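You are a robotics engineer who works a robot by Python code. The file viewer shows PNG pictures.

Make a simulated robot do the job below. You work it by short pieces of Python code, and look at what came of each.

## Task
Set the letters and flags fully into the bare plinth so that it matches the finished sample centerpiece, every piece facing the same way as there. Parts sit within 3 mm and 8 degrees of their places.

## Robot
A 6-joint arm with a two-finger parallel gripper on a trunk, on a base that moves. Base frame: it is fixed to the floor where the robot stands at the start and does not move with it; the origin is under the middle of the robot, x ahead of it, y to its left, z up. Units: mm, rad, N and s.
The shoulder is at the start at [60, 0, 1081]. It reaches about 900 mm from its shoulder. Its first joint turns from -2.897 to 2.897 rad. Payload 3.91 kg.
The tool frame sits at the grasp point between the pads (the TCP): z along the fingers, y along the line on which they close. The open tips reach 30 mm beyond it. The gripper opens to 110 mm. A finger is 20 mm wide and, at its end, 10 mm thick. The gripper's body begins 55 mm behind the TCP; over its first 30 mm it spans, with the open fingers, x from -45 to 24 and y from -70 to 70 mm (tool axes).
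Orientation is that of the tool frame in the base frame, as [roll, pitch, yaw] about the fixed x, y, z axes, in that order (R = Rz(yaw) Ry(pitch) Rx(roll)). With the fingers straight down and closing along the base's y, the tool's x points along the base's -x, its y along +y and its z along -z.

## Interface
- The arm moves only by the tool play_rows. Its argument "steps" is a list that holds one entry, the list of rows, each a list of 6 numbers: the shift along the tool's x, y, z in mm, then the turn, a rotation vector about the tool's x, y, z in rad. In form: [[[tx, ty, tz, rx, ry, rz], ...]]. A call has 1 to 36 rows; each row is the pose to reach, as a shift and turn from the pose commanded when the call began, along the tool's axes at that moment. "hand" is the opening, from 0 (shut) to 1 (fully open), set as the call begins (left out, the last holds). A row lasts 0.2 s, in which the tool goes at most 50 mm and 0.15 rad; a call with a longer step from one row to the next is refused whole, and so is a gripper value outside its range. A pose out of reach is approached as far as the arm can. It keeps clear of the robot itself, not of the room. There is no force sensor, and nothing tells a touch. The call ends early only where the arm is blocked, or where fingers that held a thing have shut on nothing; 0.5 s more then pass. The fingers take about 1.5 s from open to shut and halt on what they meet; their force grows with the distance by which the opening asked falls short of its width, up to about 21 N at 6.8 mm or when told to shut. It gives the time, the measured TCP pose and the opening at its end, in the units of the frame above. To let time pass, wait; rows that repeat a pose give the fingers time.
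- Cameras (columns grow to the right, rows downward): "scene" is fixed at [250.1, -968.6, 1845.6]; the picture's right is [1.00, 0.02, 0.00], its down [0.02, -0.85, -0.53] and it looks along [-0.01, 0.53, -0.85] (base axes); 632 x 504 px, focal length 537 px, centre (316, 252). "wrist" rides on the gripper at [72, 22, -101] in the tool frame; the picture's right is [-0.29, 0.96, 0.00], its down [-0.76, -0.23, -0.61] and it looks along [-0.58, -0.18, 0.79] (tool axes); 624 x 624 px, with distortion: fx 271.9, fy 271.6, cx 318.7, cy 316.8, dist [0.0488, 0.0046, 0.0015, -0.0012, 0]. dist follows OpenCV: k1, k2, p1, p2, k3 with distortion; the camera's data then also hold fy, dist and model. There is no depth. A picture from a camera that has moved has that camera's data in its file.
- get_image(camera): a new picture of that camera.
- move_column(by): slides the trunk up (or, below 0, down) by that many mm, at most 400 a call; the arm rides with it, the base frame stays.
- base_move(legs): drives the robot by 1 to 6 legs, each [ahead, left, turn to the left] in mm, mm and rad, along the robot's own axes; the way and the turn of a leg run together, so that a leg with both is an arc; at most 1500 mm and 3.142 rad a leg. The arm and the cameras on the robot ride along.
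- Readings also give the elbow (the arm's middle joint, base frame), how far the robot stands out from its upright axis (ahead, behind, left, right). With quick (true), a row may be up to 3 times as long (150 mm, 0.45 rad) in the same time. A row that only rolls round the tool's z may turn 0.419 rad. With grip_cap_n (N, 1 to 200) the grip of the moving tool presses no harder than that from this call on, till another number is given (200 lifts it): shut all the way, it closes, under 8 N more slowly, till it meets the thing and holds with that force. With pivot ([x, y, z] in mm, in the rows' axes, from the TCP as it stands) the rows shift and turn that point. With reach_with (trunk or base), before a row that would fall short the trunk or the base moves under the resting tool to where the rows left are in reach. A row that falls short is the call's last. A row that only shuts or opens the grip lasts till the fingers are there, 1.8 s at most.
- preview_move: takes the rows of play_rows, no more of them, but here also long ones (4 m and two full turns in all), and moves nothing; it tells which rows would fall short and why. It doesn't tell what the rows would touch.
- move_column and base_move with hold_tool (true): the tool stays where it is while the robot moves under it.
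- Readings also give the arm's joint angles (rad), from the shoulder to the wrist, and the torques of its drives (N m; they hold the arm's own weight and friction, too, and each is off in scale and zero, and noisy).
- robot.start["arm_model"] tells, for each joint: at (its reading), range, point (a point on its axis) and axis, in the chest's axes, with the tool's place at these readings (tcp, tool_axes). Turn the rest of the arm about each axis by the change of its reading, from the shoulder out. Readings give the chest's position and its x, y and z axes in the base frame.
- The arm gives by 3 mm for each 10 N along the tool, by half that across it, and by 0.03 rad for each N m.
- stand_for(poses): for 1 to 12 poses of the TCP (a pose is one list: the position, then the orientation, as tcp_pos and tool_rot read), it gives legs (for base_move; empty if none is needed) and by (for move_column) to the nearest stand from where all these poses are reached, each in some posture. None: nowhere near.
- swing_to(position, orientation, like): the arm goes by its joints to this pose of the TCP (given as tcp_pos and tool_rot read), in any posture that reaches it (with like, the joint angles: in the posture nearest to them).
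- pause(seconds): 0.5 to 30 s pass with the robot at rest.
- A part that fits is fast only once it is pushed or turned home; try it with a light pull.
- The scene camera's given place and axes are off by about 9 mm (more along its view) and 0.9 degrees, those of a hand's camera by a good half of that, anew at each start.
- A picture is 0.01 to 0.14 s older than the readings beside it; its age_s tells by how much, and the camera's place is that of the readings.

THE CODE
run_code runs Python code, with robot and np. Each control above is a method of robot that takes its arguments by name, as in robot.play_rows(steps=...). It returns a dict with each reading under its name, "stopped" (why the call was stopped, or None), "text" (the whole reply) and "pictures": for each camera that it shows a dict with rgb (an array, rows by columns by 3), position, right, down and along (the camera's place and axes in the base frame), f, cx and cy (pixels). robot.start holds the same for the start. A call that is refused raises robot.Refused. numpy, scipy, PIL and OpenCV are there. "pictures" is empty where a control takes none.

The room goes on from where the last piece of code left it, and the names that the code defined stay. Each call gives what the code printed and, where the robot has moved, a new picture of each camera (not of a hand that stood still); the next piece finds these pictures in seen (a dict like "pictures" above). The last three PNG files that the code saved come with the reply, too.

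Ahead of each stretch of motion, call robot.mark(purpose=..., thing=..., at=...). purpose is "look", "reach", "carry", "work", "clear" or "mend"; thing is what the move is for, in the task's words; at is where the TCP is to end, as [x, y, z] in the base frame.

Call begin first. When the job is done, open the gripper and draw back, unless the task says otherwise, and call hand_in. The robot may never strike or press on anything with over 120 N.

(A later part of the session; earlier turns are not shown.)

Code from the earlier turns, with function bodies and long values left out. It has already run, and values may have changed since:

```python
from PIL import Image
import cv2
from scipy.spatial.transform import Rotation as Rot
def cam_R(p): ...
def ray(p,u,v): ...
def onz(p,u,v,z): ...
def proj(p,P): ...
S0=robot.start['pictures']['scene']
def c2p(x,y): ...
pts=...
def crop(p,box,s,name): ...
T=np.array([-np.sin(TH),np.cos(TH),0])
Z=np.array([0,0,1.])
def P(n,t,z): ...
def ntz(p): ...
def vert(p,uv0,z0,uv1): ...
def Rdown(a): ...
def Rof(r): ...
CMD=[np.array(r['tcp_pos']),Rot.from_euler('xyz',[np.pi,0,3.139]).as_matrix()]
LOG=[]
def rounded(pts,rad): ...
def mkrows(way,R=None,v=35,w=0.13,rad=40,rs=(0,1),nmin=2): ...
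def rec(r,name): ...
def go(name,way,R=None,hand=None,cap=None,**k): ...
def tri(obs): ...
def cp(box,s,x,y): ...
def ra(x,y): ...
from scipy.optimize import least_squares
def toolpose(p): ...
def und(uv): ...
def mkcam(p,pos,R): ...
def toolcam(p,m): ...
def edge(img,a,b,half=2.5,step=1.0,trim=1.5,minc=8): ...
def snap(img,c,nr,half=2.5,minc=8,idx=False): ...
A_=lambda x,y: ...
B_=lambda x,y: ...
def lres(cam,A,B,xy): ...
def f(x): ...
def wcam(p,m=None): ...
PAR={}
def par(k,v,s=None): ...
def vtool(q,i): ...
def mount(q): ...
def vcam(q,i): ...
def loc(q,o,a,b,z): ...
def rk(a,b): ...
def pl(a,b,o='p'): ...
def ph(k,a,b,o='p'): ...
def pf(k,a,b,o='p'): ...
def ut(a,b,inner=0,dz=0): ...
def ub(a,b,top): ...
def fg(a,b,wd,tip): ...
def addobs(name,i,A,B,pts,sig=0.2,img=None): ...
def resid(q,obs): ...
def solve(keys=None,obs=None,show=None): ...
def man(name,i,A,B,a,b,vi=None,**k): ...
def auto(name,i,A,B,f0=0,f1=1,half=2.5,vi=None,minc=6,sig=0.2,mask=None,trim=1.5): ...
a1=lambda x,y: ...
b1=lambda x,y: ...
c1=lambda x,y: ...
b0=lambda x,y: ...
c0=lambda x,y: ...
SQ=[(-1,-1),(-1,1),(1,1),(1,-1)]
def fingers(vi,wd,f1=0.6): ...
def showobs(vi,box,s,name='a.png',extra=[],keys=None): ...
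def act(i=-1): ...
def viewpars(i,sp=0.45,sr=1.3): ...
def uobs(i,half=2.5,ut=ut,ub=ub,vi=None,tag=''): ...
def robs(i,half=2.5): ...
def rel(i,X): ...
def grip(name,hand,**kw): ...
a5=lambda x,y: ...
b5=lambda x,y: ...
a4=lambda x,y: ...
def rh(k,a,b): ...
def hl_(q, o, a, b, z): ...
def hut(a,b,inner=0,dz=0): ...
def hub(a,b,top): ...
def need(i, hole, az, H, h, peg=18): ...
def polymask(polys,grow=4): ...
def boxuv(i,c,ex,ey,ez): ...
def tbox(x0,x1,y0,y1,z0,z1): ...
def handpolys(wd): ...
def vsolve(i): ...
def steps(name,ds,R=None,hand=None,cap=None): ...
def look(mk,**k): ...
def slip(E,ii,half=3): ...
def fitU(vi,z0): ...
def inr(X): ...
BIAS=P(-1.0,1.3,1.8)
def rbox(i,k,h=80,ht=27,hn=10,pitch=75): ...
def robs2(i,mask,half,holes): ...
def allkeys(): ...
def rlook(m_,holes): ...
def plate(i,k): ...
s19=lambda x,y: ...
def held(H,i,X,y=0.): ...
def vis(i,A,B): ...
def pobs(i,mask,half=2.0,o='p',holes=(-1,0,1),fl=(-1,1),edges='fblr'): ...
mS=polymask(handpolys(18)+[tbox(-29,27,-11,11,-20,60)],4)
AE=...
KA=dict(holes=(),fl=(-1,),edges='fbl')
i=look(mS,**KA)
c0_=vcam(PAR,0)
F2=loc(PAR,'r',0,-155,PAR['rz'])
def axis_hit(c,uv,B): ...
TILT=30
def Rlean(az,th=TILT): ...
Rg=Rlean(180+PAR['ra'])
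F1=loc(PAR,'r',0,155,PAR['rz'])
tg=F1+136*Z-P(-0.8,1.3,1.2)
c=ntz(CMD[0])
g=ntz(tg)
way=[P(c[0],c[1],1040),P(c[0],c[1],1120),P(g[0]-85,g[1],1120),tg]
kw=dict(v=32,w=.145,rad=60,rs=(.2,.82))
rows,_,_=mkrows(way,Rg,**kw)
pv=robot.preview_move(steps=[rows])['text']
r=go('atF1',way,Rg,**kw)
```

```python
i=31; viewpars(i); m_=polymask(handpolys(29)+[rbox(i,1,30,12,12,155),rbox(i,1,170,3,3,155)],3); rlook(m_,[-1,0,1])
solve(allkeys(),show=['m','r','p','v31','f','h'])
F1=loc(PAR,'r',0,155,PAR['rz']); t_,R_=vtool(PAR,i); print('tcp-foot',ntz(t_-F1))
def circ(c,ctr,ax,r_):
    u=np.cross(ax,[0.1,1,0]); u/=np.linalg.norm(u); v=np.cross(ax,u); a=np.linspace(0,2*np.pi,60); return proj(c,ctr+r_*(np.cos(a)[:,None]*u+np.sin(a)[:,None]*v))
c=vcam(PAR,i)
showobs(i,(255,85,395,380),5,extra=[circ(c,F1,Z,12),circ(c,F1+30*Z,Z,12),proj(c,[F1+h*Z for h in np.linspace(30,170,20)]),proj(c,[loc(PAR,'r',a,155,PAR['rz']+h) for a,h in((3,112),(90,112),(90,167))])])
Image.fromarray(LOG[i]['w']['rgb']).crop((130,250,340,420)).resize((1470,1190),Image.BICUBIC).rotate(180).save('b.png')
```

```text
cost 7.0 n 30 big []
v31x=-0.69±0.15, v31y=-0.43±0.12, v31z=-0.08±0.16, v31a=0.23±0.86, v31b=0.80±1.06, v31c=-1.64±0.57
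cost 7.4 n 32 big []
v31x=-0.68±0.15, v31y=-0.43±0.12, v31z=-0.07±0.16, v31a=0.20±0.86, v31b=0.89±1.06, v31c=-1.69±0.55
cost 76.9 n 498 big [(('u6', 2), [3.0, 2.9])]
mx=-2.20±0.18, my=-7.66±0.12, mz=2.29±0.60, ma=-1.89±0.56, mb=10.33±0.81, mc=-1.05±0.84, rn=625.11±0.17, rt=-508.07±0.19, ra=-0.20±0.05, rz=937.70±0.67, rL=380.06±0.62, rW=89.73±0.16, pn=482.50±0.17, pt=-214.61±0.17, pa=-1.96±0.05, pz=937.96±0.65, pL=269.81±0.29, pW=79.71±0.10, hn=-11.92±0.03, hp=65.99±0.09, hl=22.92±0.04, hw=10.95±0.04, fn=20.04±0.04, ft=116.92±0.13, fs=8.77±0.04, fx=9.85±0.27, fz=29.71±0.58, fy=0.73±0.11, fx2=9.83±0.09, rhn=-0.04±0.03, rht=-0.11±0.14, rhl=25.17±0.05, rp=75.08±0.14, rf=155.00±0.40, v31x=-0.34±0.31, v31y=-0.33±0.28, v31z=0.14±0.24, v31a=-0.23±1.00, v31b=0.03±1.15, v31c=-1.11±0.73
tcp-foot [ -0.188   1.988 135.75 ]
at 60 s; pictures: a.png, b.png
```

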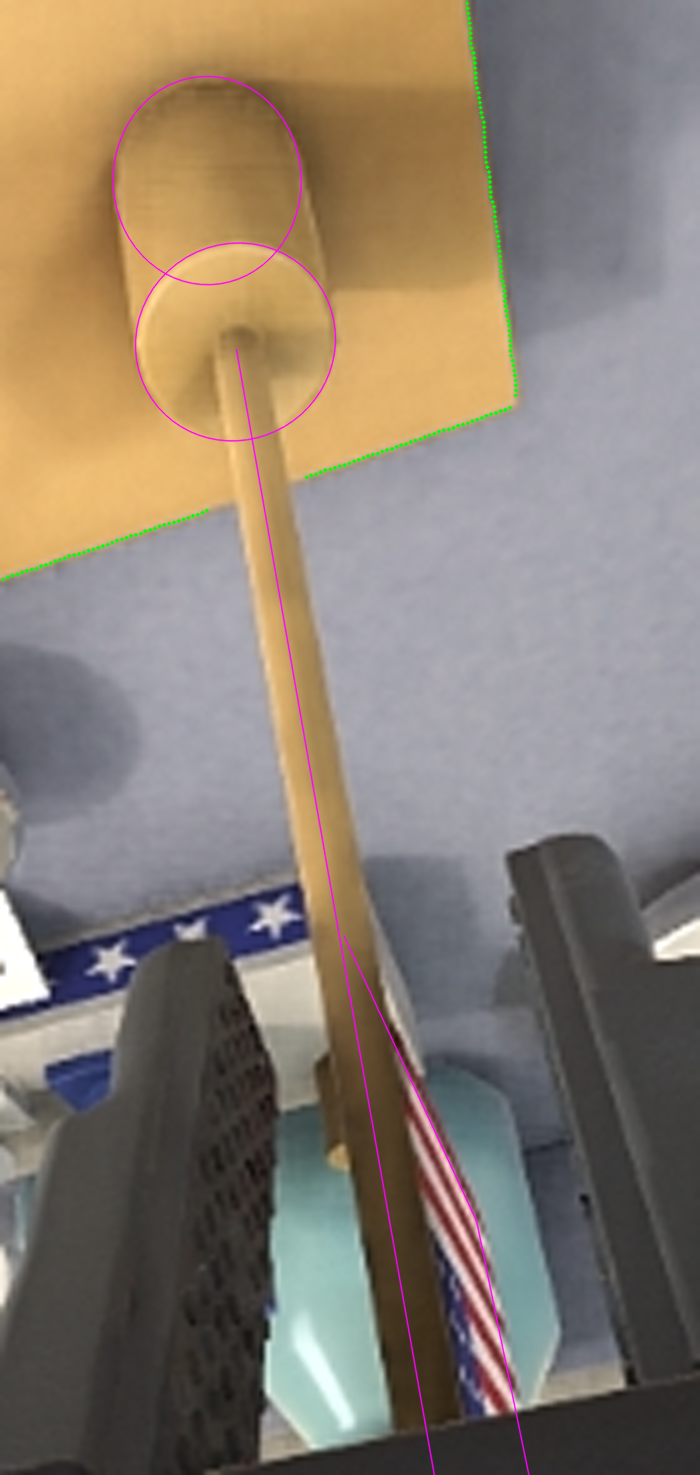

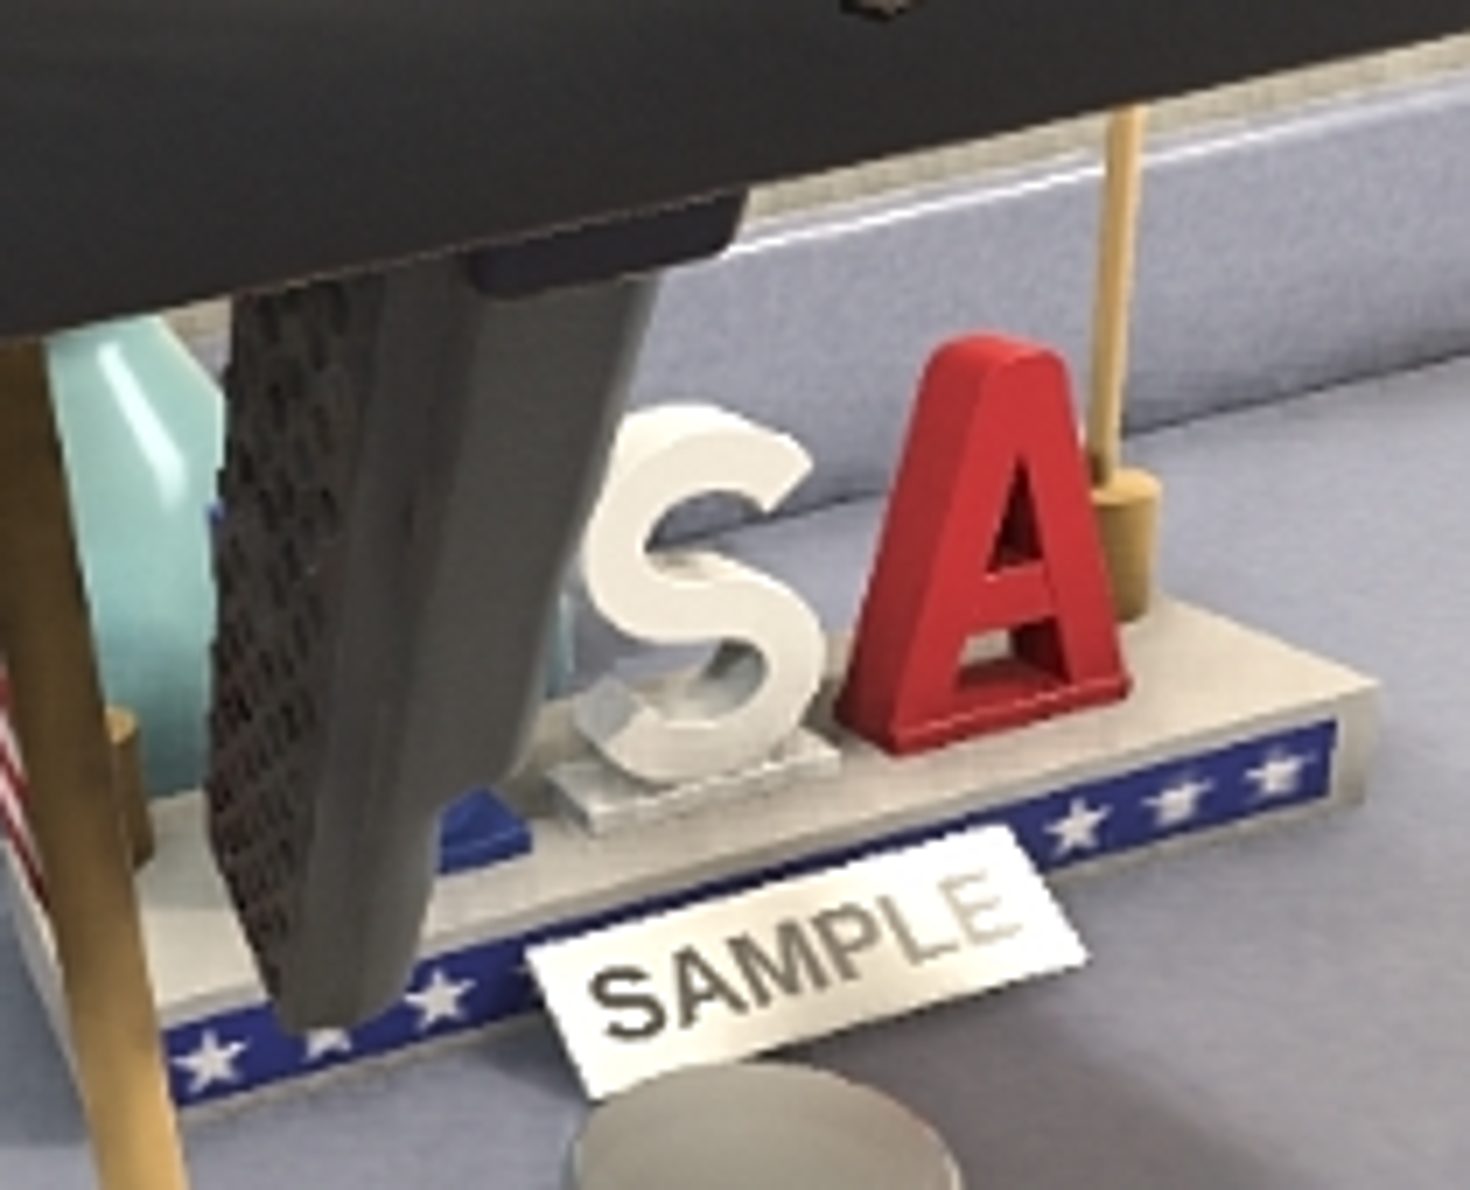

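```python
r=steps('gF1',[(0,-1.7,0)],hand=0)
if r['width']>8: r=grip('gF1b',0)
iF=len(LOG)-1; viewpars(iF); rlook(m_,[-1,0,1]); print('tcp-foot',ntz(vtool(PAR,iF)[0]-F1))
c=vcam(PAR,iF)
showobs(iF,(255,85,395,380),5,extra=[circ(c,F1,Z,12),circ(c,F1+30*Z,Z,12),proj(c,[F1+h*Z for h in np.linspace(30,170,20)])])
# scene camera corrected on plinth and rack corners, then sample flags drawn pointing outward
cor=[(pl(-1,1),'pl_a'),(pl(1,1),'pl_b'),(pl(1,-1),'pl_c'),(pl(-1,-1),'pl_d'),(ph(1,0,0),'h1'),(ph(-1,0,0),'h3'),(rk(-1,1),'rack_a'),(rk(1,1),'rack_b'),(rk(-1,-1),'rack_d')]
X=np.array([f_(PAR) for f_,_ in cor]+[F1+187*Z]); U_=np.array([c2p(*pts[k]) for _,k in cor]+[c2p(573,408)])
sc=lambda x:mkcam(S0,S0['position']+x[:3],Rot.from_rotvec(x[3:]).as_matrix()@cam_R(S0))
so=least_squares(lambda x:np.r_[(proj(sc(x),X)-U_).ravel()/.4,x[:3]/10,x[3:]/.016],np.zeros(6)); SC=sc(so.x); print(so.x,so.cost)
a=onz(SC,*c2p(850,760),PAR['pz']); d=onz(SC,*c2p(808,1378),PAR['pz']); st=(a-d)/np.linalg.norm(a-d); sn=np.cross(st,Z); print(np.linalg.norm(a-d),ntz(st))
im=cv2.resize(S0['rgb'][250:504,500:632],None,fx=5,fy=5,interpolation=cv2.INTER_CUBIC)
for k in(-1,1):
    B=(a+d)/2+60*sn+k*117*st; uv=proj(SC,[B+30*Z,B+112*Z,B+112*Z+k*90*st,B+167*Z+k*90*st])
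    cv2.polylines(im,[(((uv-[500,250]+.5)*5-.5)*16).astype(np.int32)],False,(0,255,0),1,cv2.LINE_AA,4)
Image.fromarray(im).save('b.png')
```

```text
32 gF1 stopped None cmd [ 626.98  -356.116 1071.6  ] meas-cmd [-1.267  2.086  1.8  ] rot mrad [-2.236  2.608 -1.739] w 5.0 
 q [0.086, 0.562, 0.0, 1.393, -0.147, 0.675, 0.272] tau [-0.29, -14.38, -0.05, -7.82, -0.26, -0.67, -0.04] trunk [-521.0, 69.0]
cost 3.5 n 32 big []
v32x=0.16±0.15, v32y=0.40±0.12, v32z=-0.07±0.15, v32a=0.59±0.86, v32b=-0.46±1.06, v32c=-0.25±0.54
cost 3.4 n 32 big []
v32x=0.17±0.15, v32y=0.40±0.12, v32z=-0.07±0.15, v32a=0.58±0.86, v32b=-0.45±1.06, v32c=-0.26±0.54
tcp-foot [ -0.125  -0.017 135.477]
[ 0.402 -0.662 -2.651  0.004 -0.006 -0.001] 8.147594417131637
269.7951997830554 [0.007 1.    0.   ]
at 61 s; pictures: scene, wrist, a.png, b.png
```

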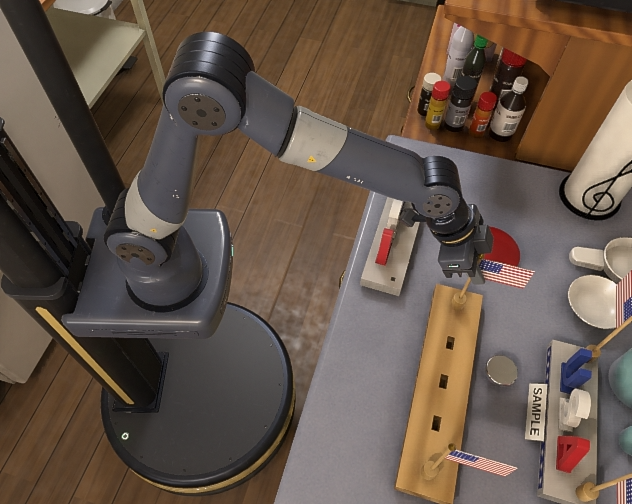

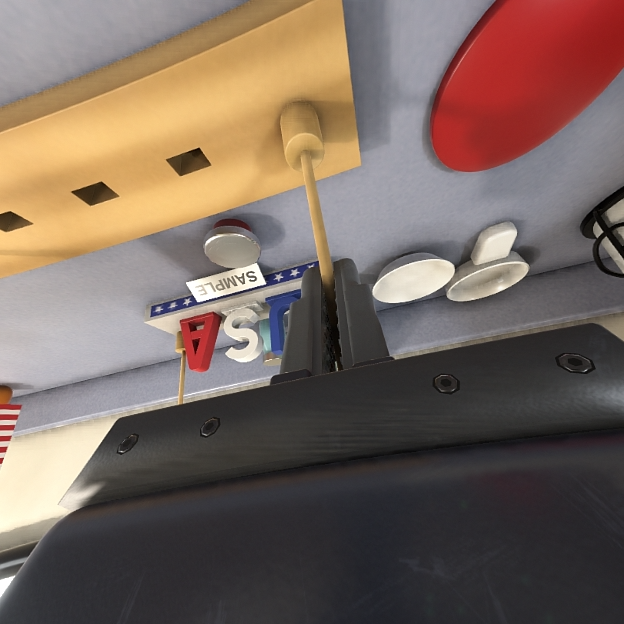

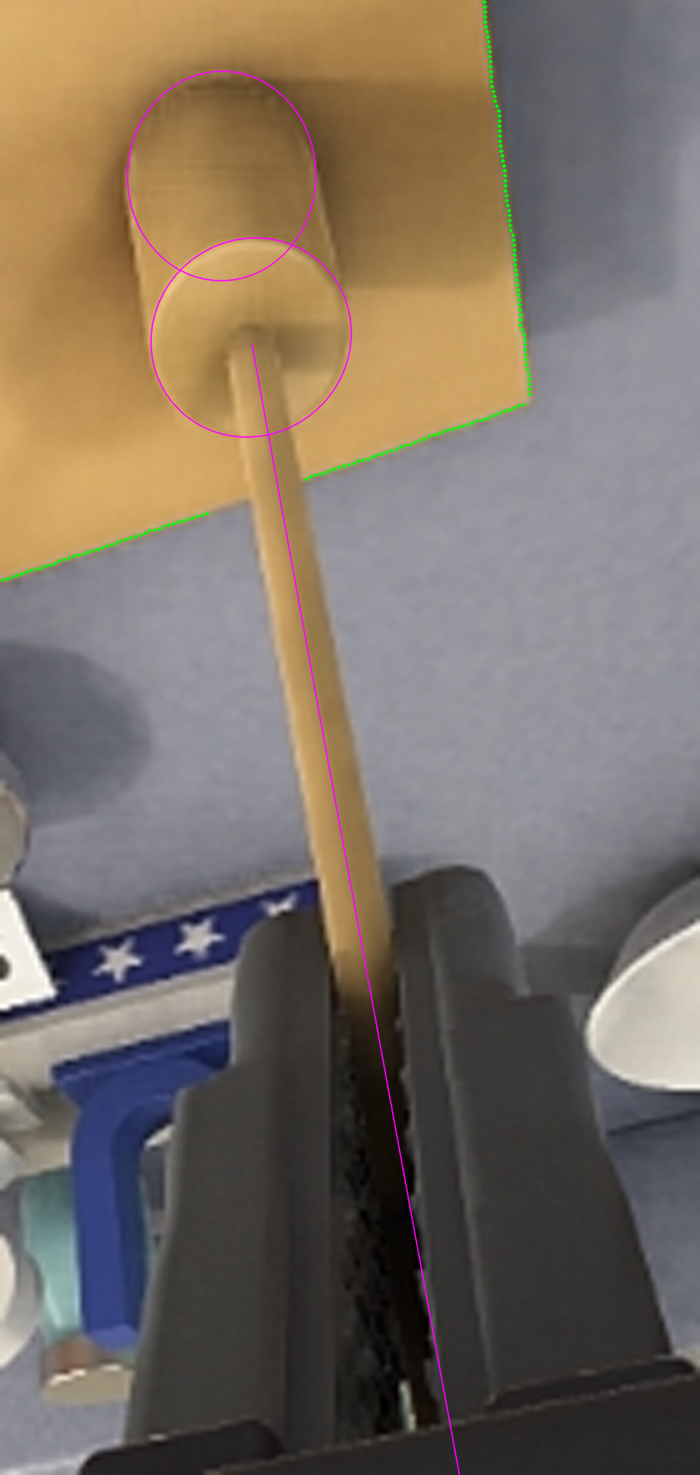

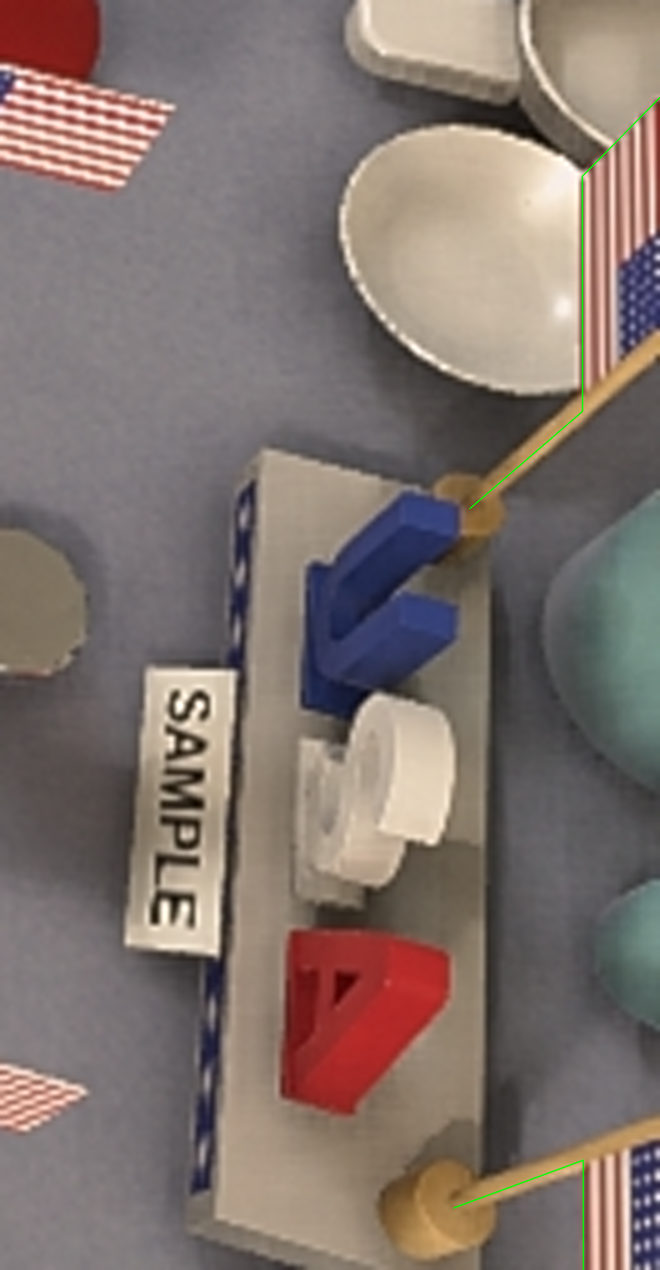

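```python
def heldF(i,F):
    t,R=vtool(PAR,i); return dict(foot=(F-t)@R,up=Z@R)
HF=heldF(iF,F1); print(HF)
Rg=Rlean(270+PAR['pa']); H1=pf(1,0,0)(PAR); tg=H1+29*Z-Rg@HF['foot']-P(-1.2,1.8,1.3); c=ntz(CMD[0]); g=ntz(tg)
way=[P(c[0],c[1],c[2]+28),P(c[0],c[1],c[2]+62),P(g[0]+4,g[1]-5,c[2]+58),tg]
kw=dict(v=30,w=.13,rad=60,rs=(.14,.9))
rows,_,_=mkrows(way,Rg,**kw); pv=robot.preview_move(steps=[rows])['text']; print(len(rows),pv)
assert 'every row' in pv
robot.mark(purpose="carry",thing="left flag",at=(tg+BIAS).tolist())
r=go('hovF1',way,Rg,**kw); act()
crop(LOG[-1]['w'],(250,50,360,200),9,'a.png')
```

```text
{'foot': array([ 67.557,   0.398, 117.431]), 'up': array([-0.499, -0.003, -0.866])}
18 every row is in reach
rows 18
33 hovF1 stopped None cmd [ 508.109 -100.471 1101.133] meas-cmd [-1.131  2.674  1.767] rot mrad [ 1.544  3.923 -1.431] w 5.0 
 q [-0.225, 0.607, 0.0, 1.227, 0.517, 1.086, -1.241] tau [-0.66, -14.89, -0.15, -7.49, 0.57, -0.41, -0.07] trunk [-521.0, 69.0]
act [ 507.593  -97.51  1102.451] d [-0.516  2.961  1.318] [ 2.889  2.265 -1.668]
at 65 s; pictures: scene, wrist, a.png
```

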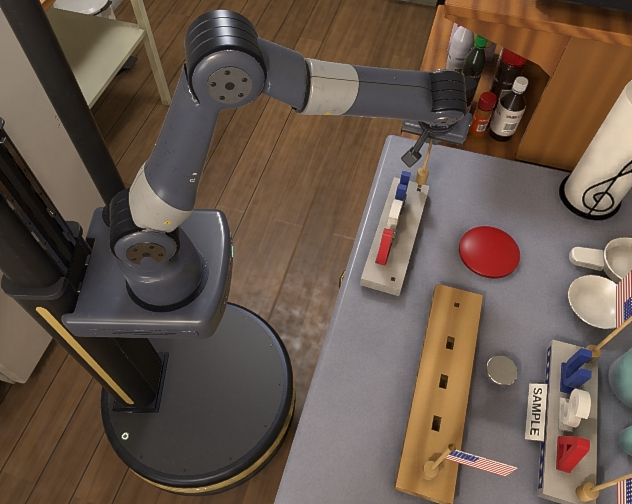

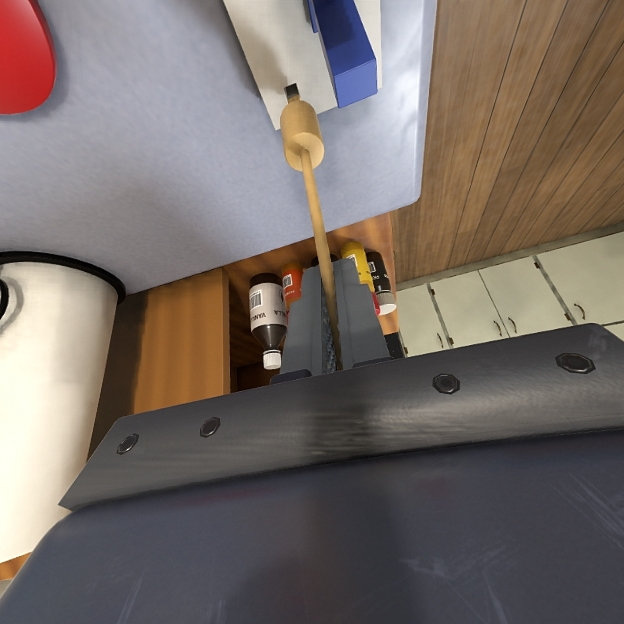

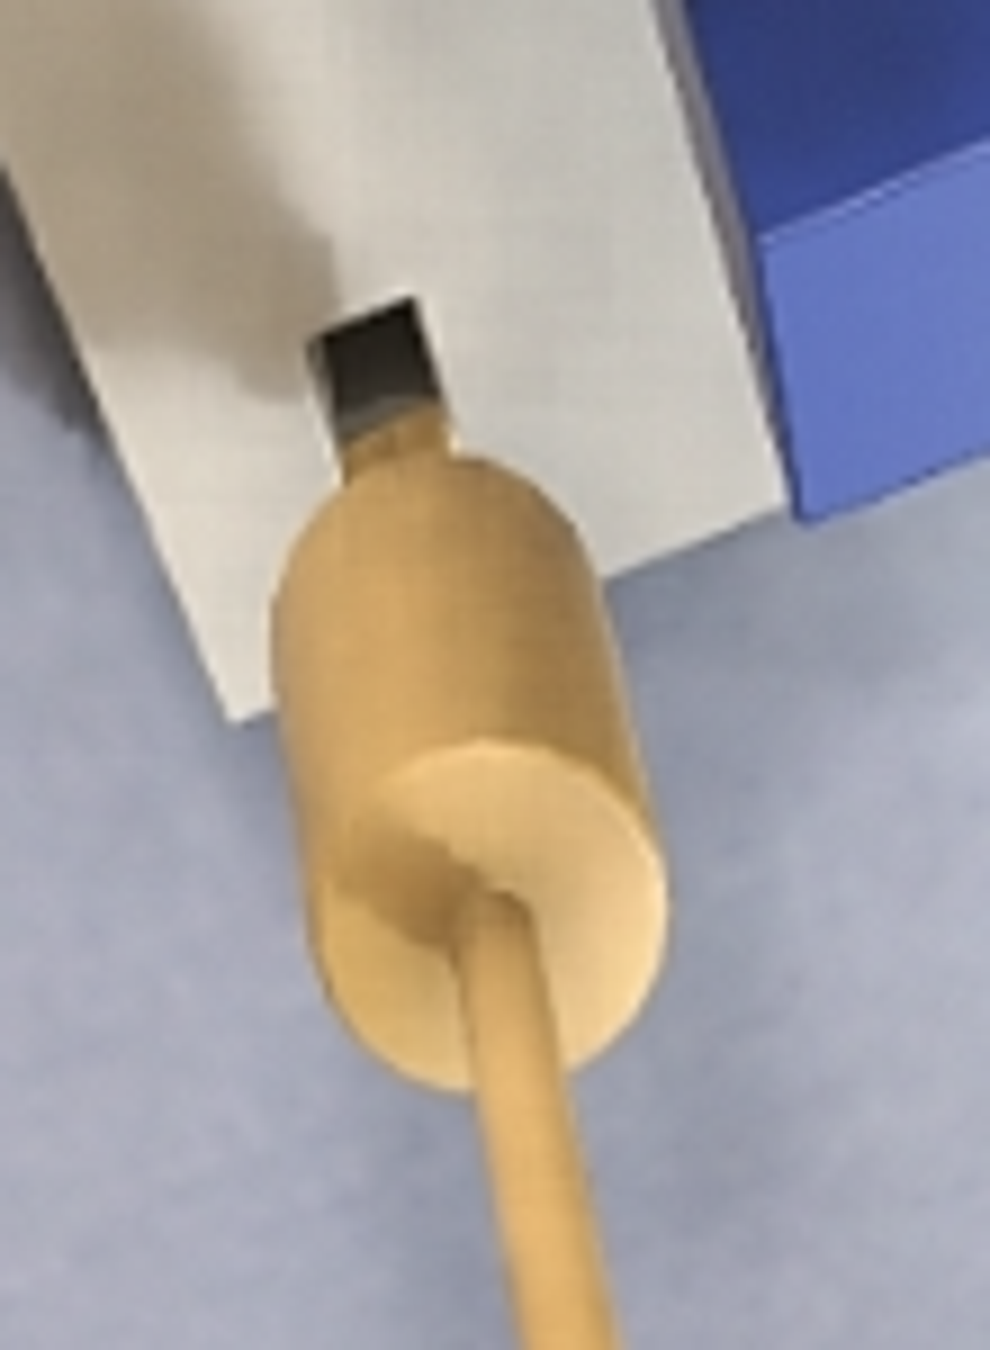

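```python
def fitF(vi,H0,show=True):
    tc=vcam(PAR,None); img=LOG[vi]['w']['rgb']; cpos=tc['position']
    def pose(x):
        up0=H0['up']; e2=np.array([0,1.,0]); e1=np.cross(e2,up0); piv=H0['foot']+136*up0; f_=H0['foot']+x[0]*e1+x[1]*e2; up=(piv-f_)/np.linalg.norm(piv-f_); return f_,up
    def model(x):
        f_,up=pose(x); u=cpos-f_; u-=up*(u@up); D=np.linalg.norm(u); u/=D; v=np.cross(up,u); r_=12+x[2]; at=np.arccos(r_/D); out=[]
        dirv=lambda a:np.cos(a)[:,None]*u+np.sin(a)[:,None]*v
        for s in(-1,1):
            out.append(f_+r_*dirv(np.array([s*at]))+np.linspace(3,27,22)[:,None]*up)
            out.append(f_+x[3]*up+r_*dirv(s*np.linspace(.65,1.25,9)))
            out.append(f_+(30-x[3])*up+r_*dirv(s*np.linspace(1.75,2.7,16)))
        return [proj(tc,o) for o in out]
    x=np.zeros(4)
    for half in(3.5,1.5):
        m=model(x); nr=np.concatenate([(lambda g:np.c_[-g[:,1],g[:,0]]/np.linalg.norm(g,axis=1)[:,None])(np.gradient(o,axis=0)) for o in m]); e,ok=snap(img,np.concatenate(m),nr,half,5,True)
        so=least_squares(lambda x:np.r_[((np.concatenate(model(x))[ok]-e)*nr[ok]).sum(1)/.2,x[2]/.3,x[3]/.7],x,loss='soft_l1',diff_step=None); x=so.x
    f_,up=pose(x); print('collar fit',x,'rms',np.sqrt(np.mean(so.fun**2))*.2,ok.sum()); return dict(foot=f_,up=up,m=model(x))
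def needF(i,H,hole,peg=20):
    t,R=vtool(PAR,i); tip=ntz(t+R@(H['foot']-peg*H['up'])-hole); print('tip-hole',tip,'foot-hole',ntz(t+R@H['foot']-hole),'up',ntz(R@H['up'])*1e3,'act-cmd',ntz(t-LOG[i]['cp'])); return tip
def pbox(i,k,h=80,ht=27,hn=11):
    o=loc(PAR,'p',0,0,0); return boxuv(i,ph(k,0,0)(PAR)+Z*h/2,(loc(PAR,'p',hn,0,0)-o),(loc(PAR,'p',0,ht,0)-o),Z*h/2)
def pegsq(H,L,s=4):
    e2=np.array([0,1.,0]); e1=np.cross(e2,H['up']); return proj(vcam(PAR,None),[H['foot']-L*H['up']+s*(a*e1+b*e2) for a,b in SQ+SQ[:1]])
def lookF(k,H0):
    i=len(LOG)-1; viewpars(i); H=fitF(i,H0); tc=vcam(PAR,None)
    m=polymask(handpolys(5)+[pbox(i,k),np.r_[circ(tc,H['foot'],H['up'],12),circ(tc,H['foot']+30*H['up'],H['up'],12)]],3)&polymask([np.r_[pegsq(H,0),pegsq(H,20)]],2)
    look(m,holes=(),fl=(k,),edges='fb'+('r' if k>0 else 'l')); tip=needF(i,H,pf(k,0,0)(PAR))
    showobs(i,(215,0,400,180),7,extra=H['m']+[pegsq(H,20)]); return H,tip
Hn,tip=lookF(1,HF)
```

```text
collar fit [-0.257 -0.632 -0.29   0.382] rms 0.39885252005601973 94
cost 5.0 n 12 big []
v33x=-0.98±0.22, v33y=-0.09±0.25, v33z=-0.27±0.37, v33a=0.16±1.18, v33b=1.44±1.18, v33c=-0.76±1.18
cost 4.9 n 12 big []
v33x=-0.99±0.22, v33y=-0.08±0.25, v33z=-0.27±0.37, v33a=0.17±1.18, v33b=1.45±1.18, v33c=-0.79±1.18
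tip-hole [-0.603  0.686  8.969] foot-hole [-0.548  0.673 28.969] up [  2.741  -0.675 999.996] act-cmd [-1.756  2.48   1.268]
at 65 s; pictures: a.png
```

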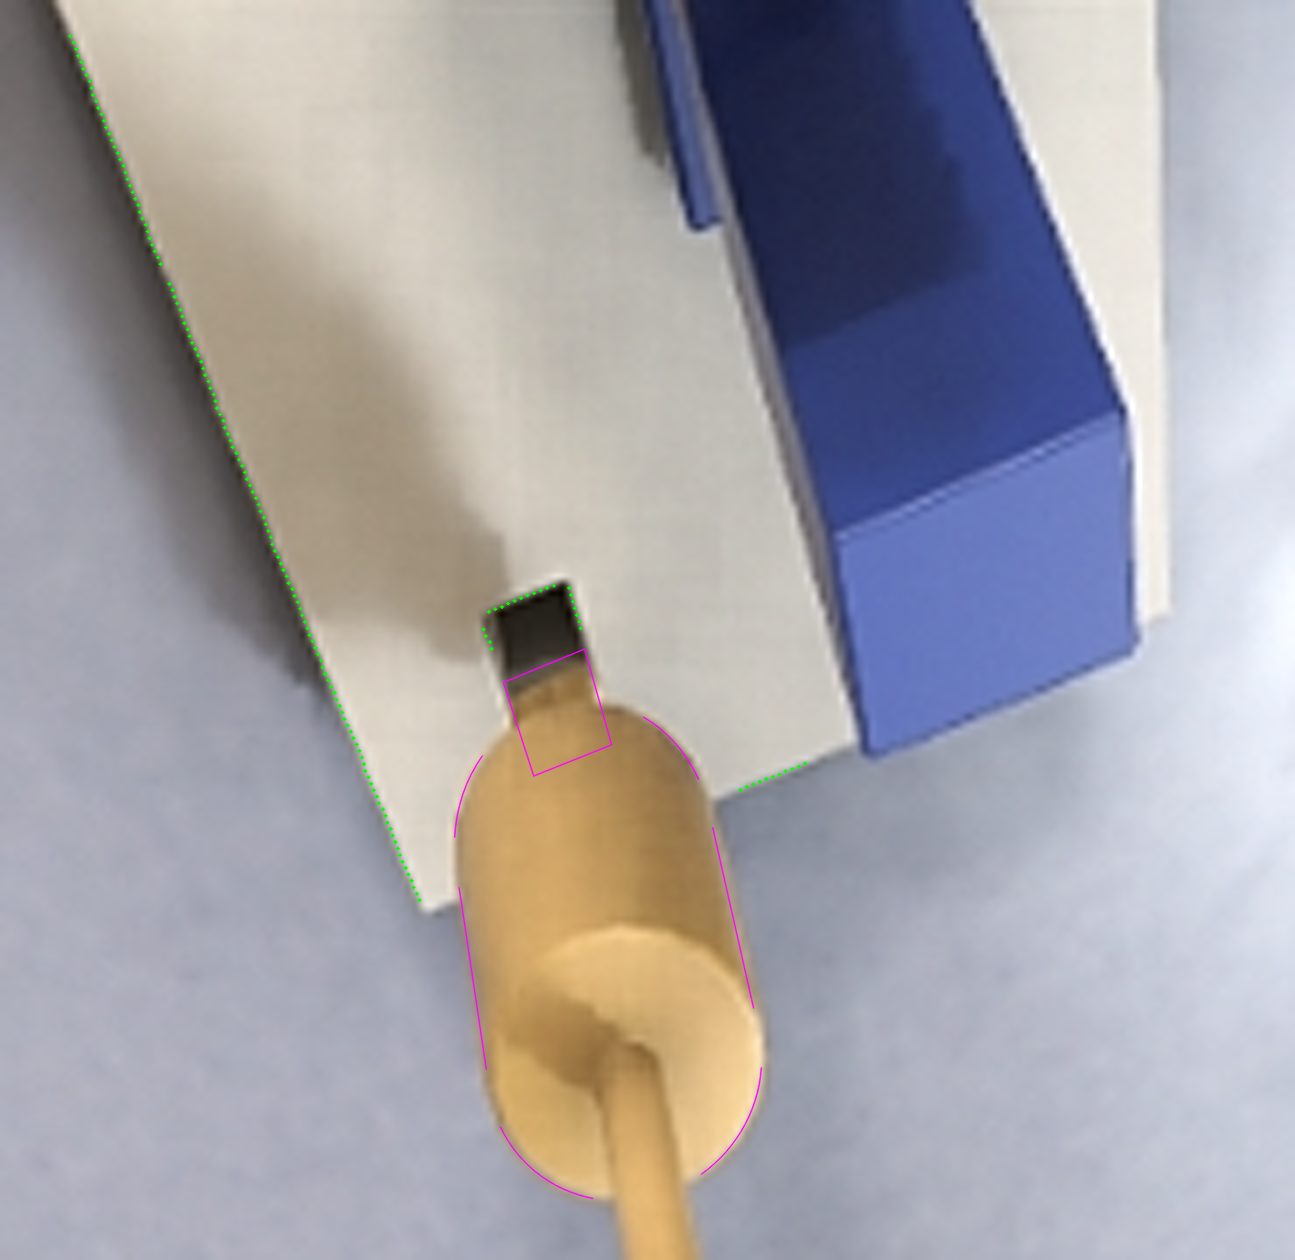

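```python
robot.mark(purpose="carry",thing="left flag",at=(CMD[0]+P(.8,-.5,-29)+BIAS).tolist())
r=steps('lowF1',[(.8,-.5,-3),(.8,-.5,-6),(.8,-.5,-8.5)])
def pbox(i,k):
    o=loc(PAR,'p',0,0,0); return np.concatenate([boxuv(i,ph(k,0,0)(PAR)+Z*h/2,(loc(PAR,'p',hn,0,0)-o),(loc(PAR,'p',0,ht,0)-o),Z*h/2) for h,ht,hn in((5,27,10.5),(78,24 if k>=0 else 10,8.5))])
Hn,tip=lookF(1,HF)
```

```text
34 lowF1 stopped None cmd [ 508.909 -100.971 1092.633] meas-cmd [-1.414  2.796  1.267] rot mrad [ 1.548  3.921 -3.431] w 5.0 
 q [-0.222, 0.616, 0.0, 1.239, 0.522, 1.072, -1.255] tau [-0.22, -15.38, -0.05, -7.69, 0.59, -0.41, -0.06] trunk [-521.0, 69.0]
collar fit [-0.194 -0.627 -0.154  0.675] rms 0.37889655538203204 93
cost 1.6 n 10 big []
v34x=-0.21±0.20, v34y=-0.35±0.24, v34z=-0.28±0.21, v34a=-0.47±1.17, v34b=0.24±1.17, v34c=-0.13±1.20
cost 2.3 n 10 big []
v34x=-0.23±0.20, v34y=-0.37±0.24, v34z=-0.23±0.21, v34a=-0.44±1.17, v34b=0.25±1.17, v34c=0.12±1.18
tip-hole [ 0.251 -0.421  0.972] foot-hole [ 0.294 -0.426 20.972] up [  2.154  -0.258 999.998] act-cmd [-1.793  1.937  1.772]
at 66 s; pictures: scene, wrist, a.png
```

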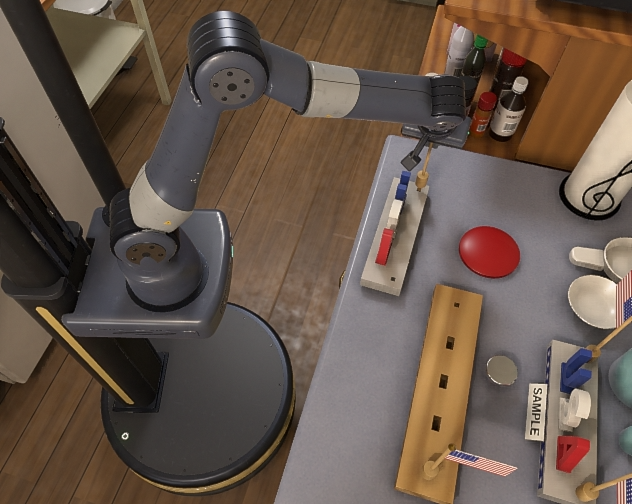

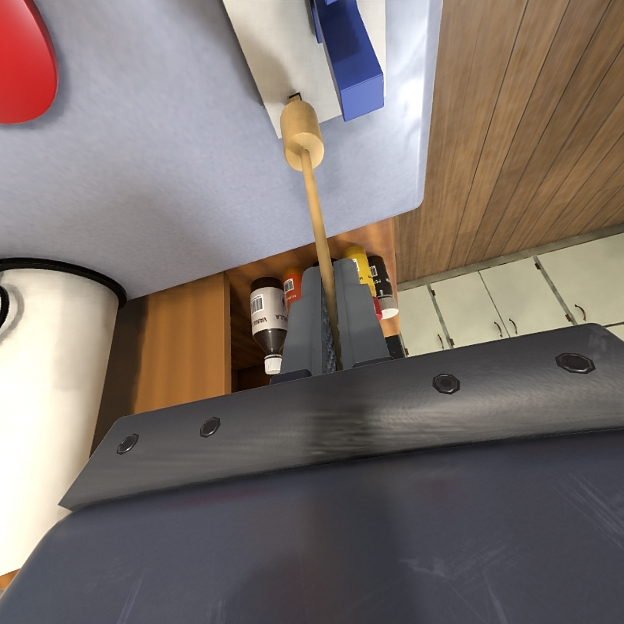

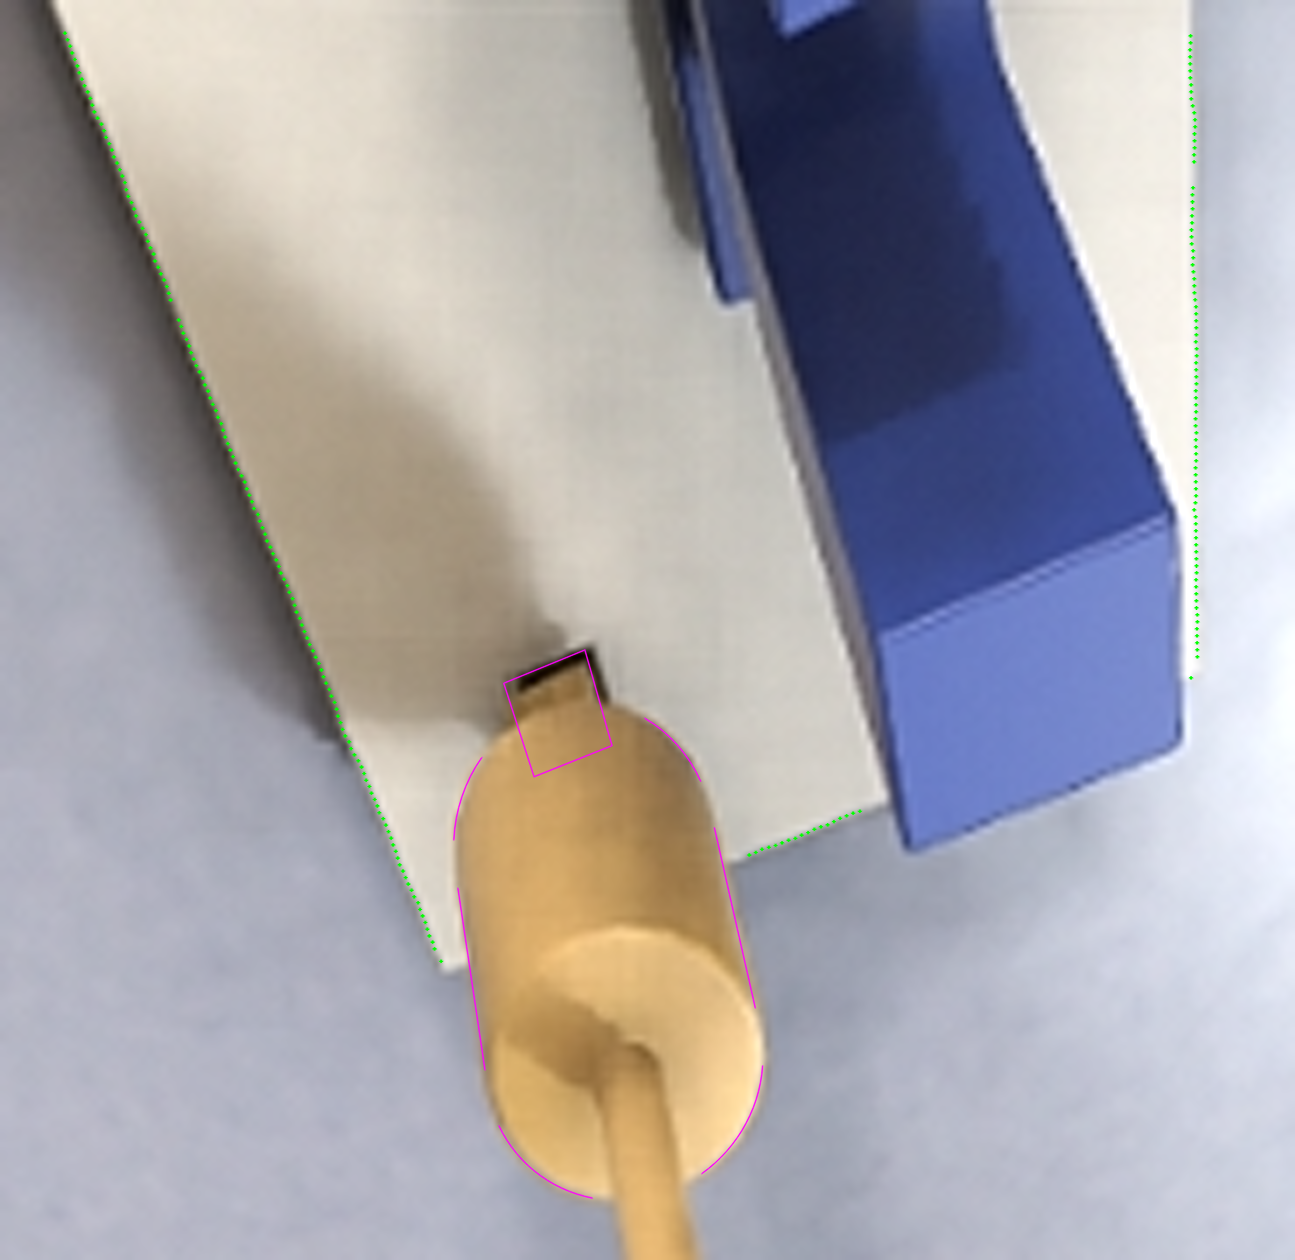

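```python
r=steps('inF1',[(-.2,.4,-1),(-.2,.4,-4),(-.2,.4,-7.5)])
Hn,tip=lookF(1,HF)
```

```text
35 inF1 stopped None cmd [ 508.709 -100.571 1085.133] meas-cmd [-1.021  2.449  1.067] rot mrad [ 3.542  3.848 -1.427] w 5.0 
 q [-0.222, 0.623, 0.0, 1.251, 0.531, 1.052, -1.267] tau [-0.1, -14.79, -0.21, -7.5, 0.47, -0.26, -0.05] trunk [-521.0, 69.0]
collar fit [-0.307 -0.619 -0.165  0.716] rms 0.36147389770431926 93
cost 3.5 n 8 big []
v35x=-0.72±0.20, v35y=-0.34±0.24, v35z=0.43±0.22, v35a=-0.57±1.18, v35b=1.11±1.18, v35c=0.07±1.21
cost 1.3 n 6 big []
v35x=-0.52±0.22, v35y=-0.08±0.27, v35z=-0.23±0.39, v35a=-0.10±1.20, v35b=0.64±1.20, v35c=-0.10±1.21
tip-hole [ 0.202  0.672 -7.526] foot-hole [ 0.269  0.63  12.474] up [  3.366  -2.111 999.992] act-cmd [-1.454  2.343  0.773]
at 67 s; pictures: scene, wrist, a.png
```

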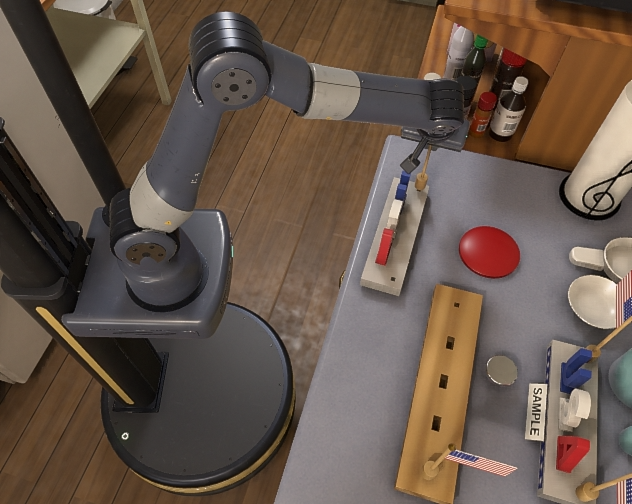

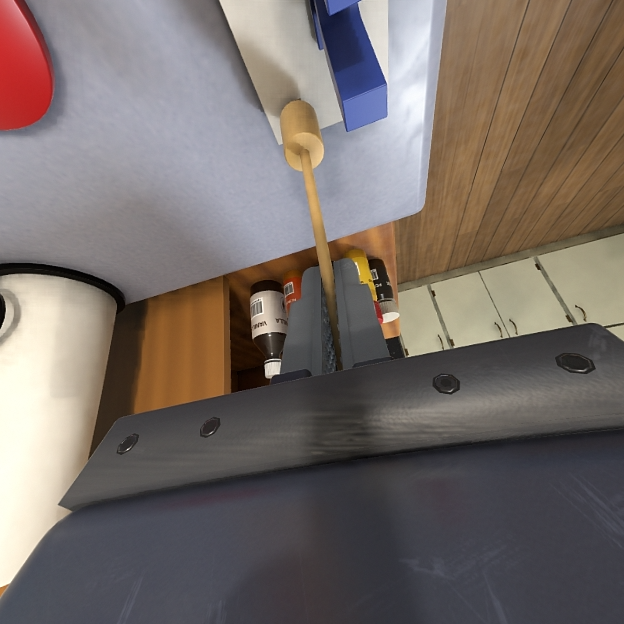

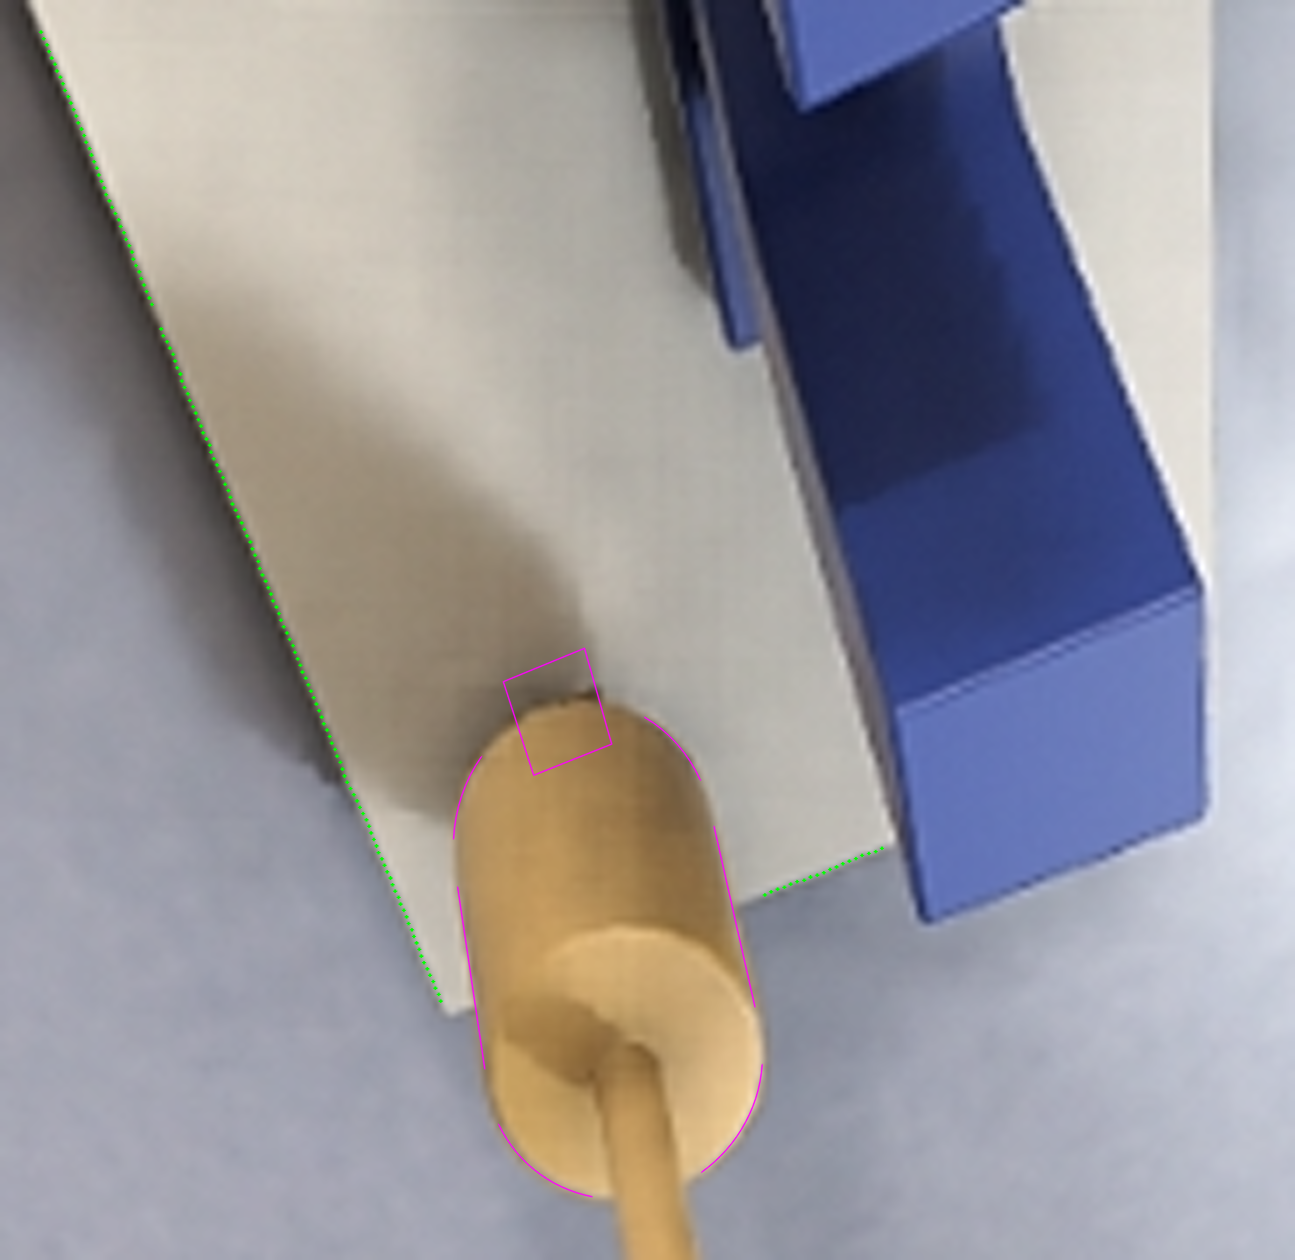

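```python
robot.mark(purpose="work",thing="left flag",at=(CMD[0]+P(0,0,-13)+BIAS).tolist())
r=steps('pressF1',[(0,0,-4),(0,0,-9),(0,0,-13),(0,0,-16.3)])
Hn,tip=lookF(1,HF)
```

```text
36 pressF1 stopped None cmd [ 508.709 -100.571 1068.833] meas-cmd [-3.065  2.722  4.067] rot mrad [ 7.379 -0.771 -2.029] w 5.0 
 q [-0.223, 0.635, 0.0, 1.278, 0.545, 1.014, -1.29] tau [-0.98, -11.81, -0.08, -4.87, -0.36, 0.09, 0.07] trunk [-521.0, 69.0]
collar fit [-0.828 -0.75  -0.154  0.832] rms 0.23686736531862385 93
cost 0.6 n 6 big []
v36x=0.25±0.21, v36y=0.05±0.27, v36z=0.13±0.38, v36a=0.13±1.22, v36b=-0.29±1.22, v36c=-0.31±1.20
cost 0.7 n 6 big []
v36x=0.25±0.21, v36y=0.05±0.27, v36z=0.13±0.38, v36a=0.12±1.22, v36b=-0.29±1.22, v36c=-0.31±1.20
tip-hole [  0.23    0.929 -20.507] foot-hole [ 0.155  0.884 -0.507] up [ -3.747  -2.245 999.99 ] act-cmd [-2.532  2.581  4.093]
at 68 s; pictures: scene, wrist, a.png
```

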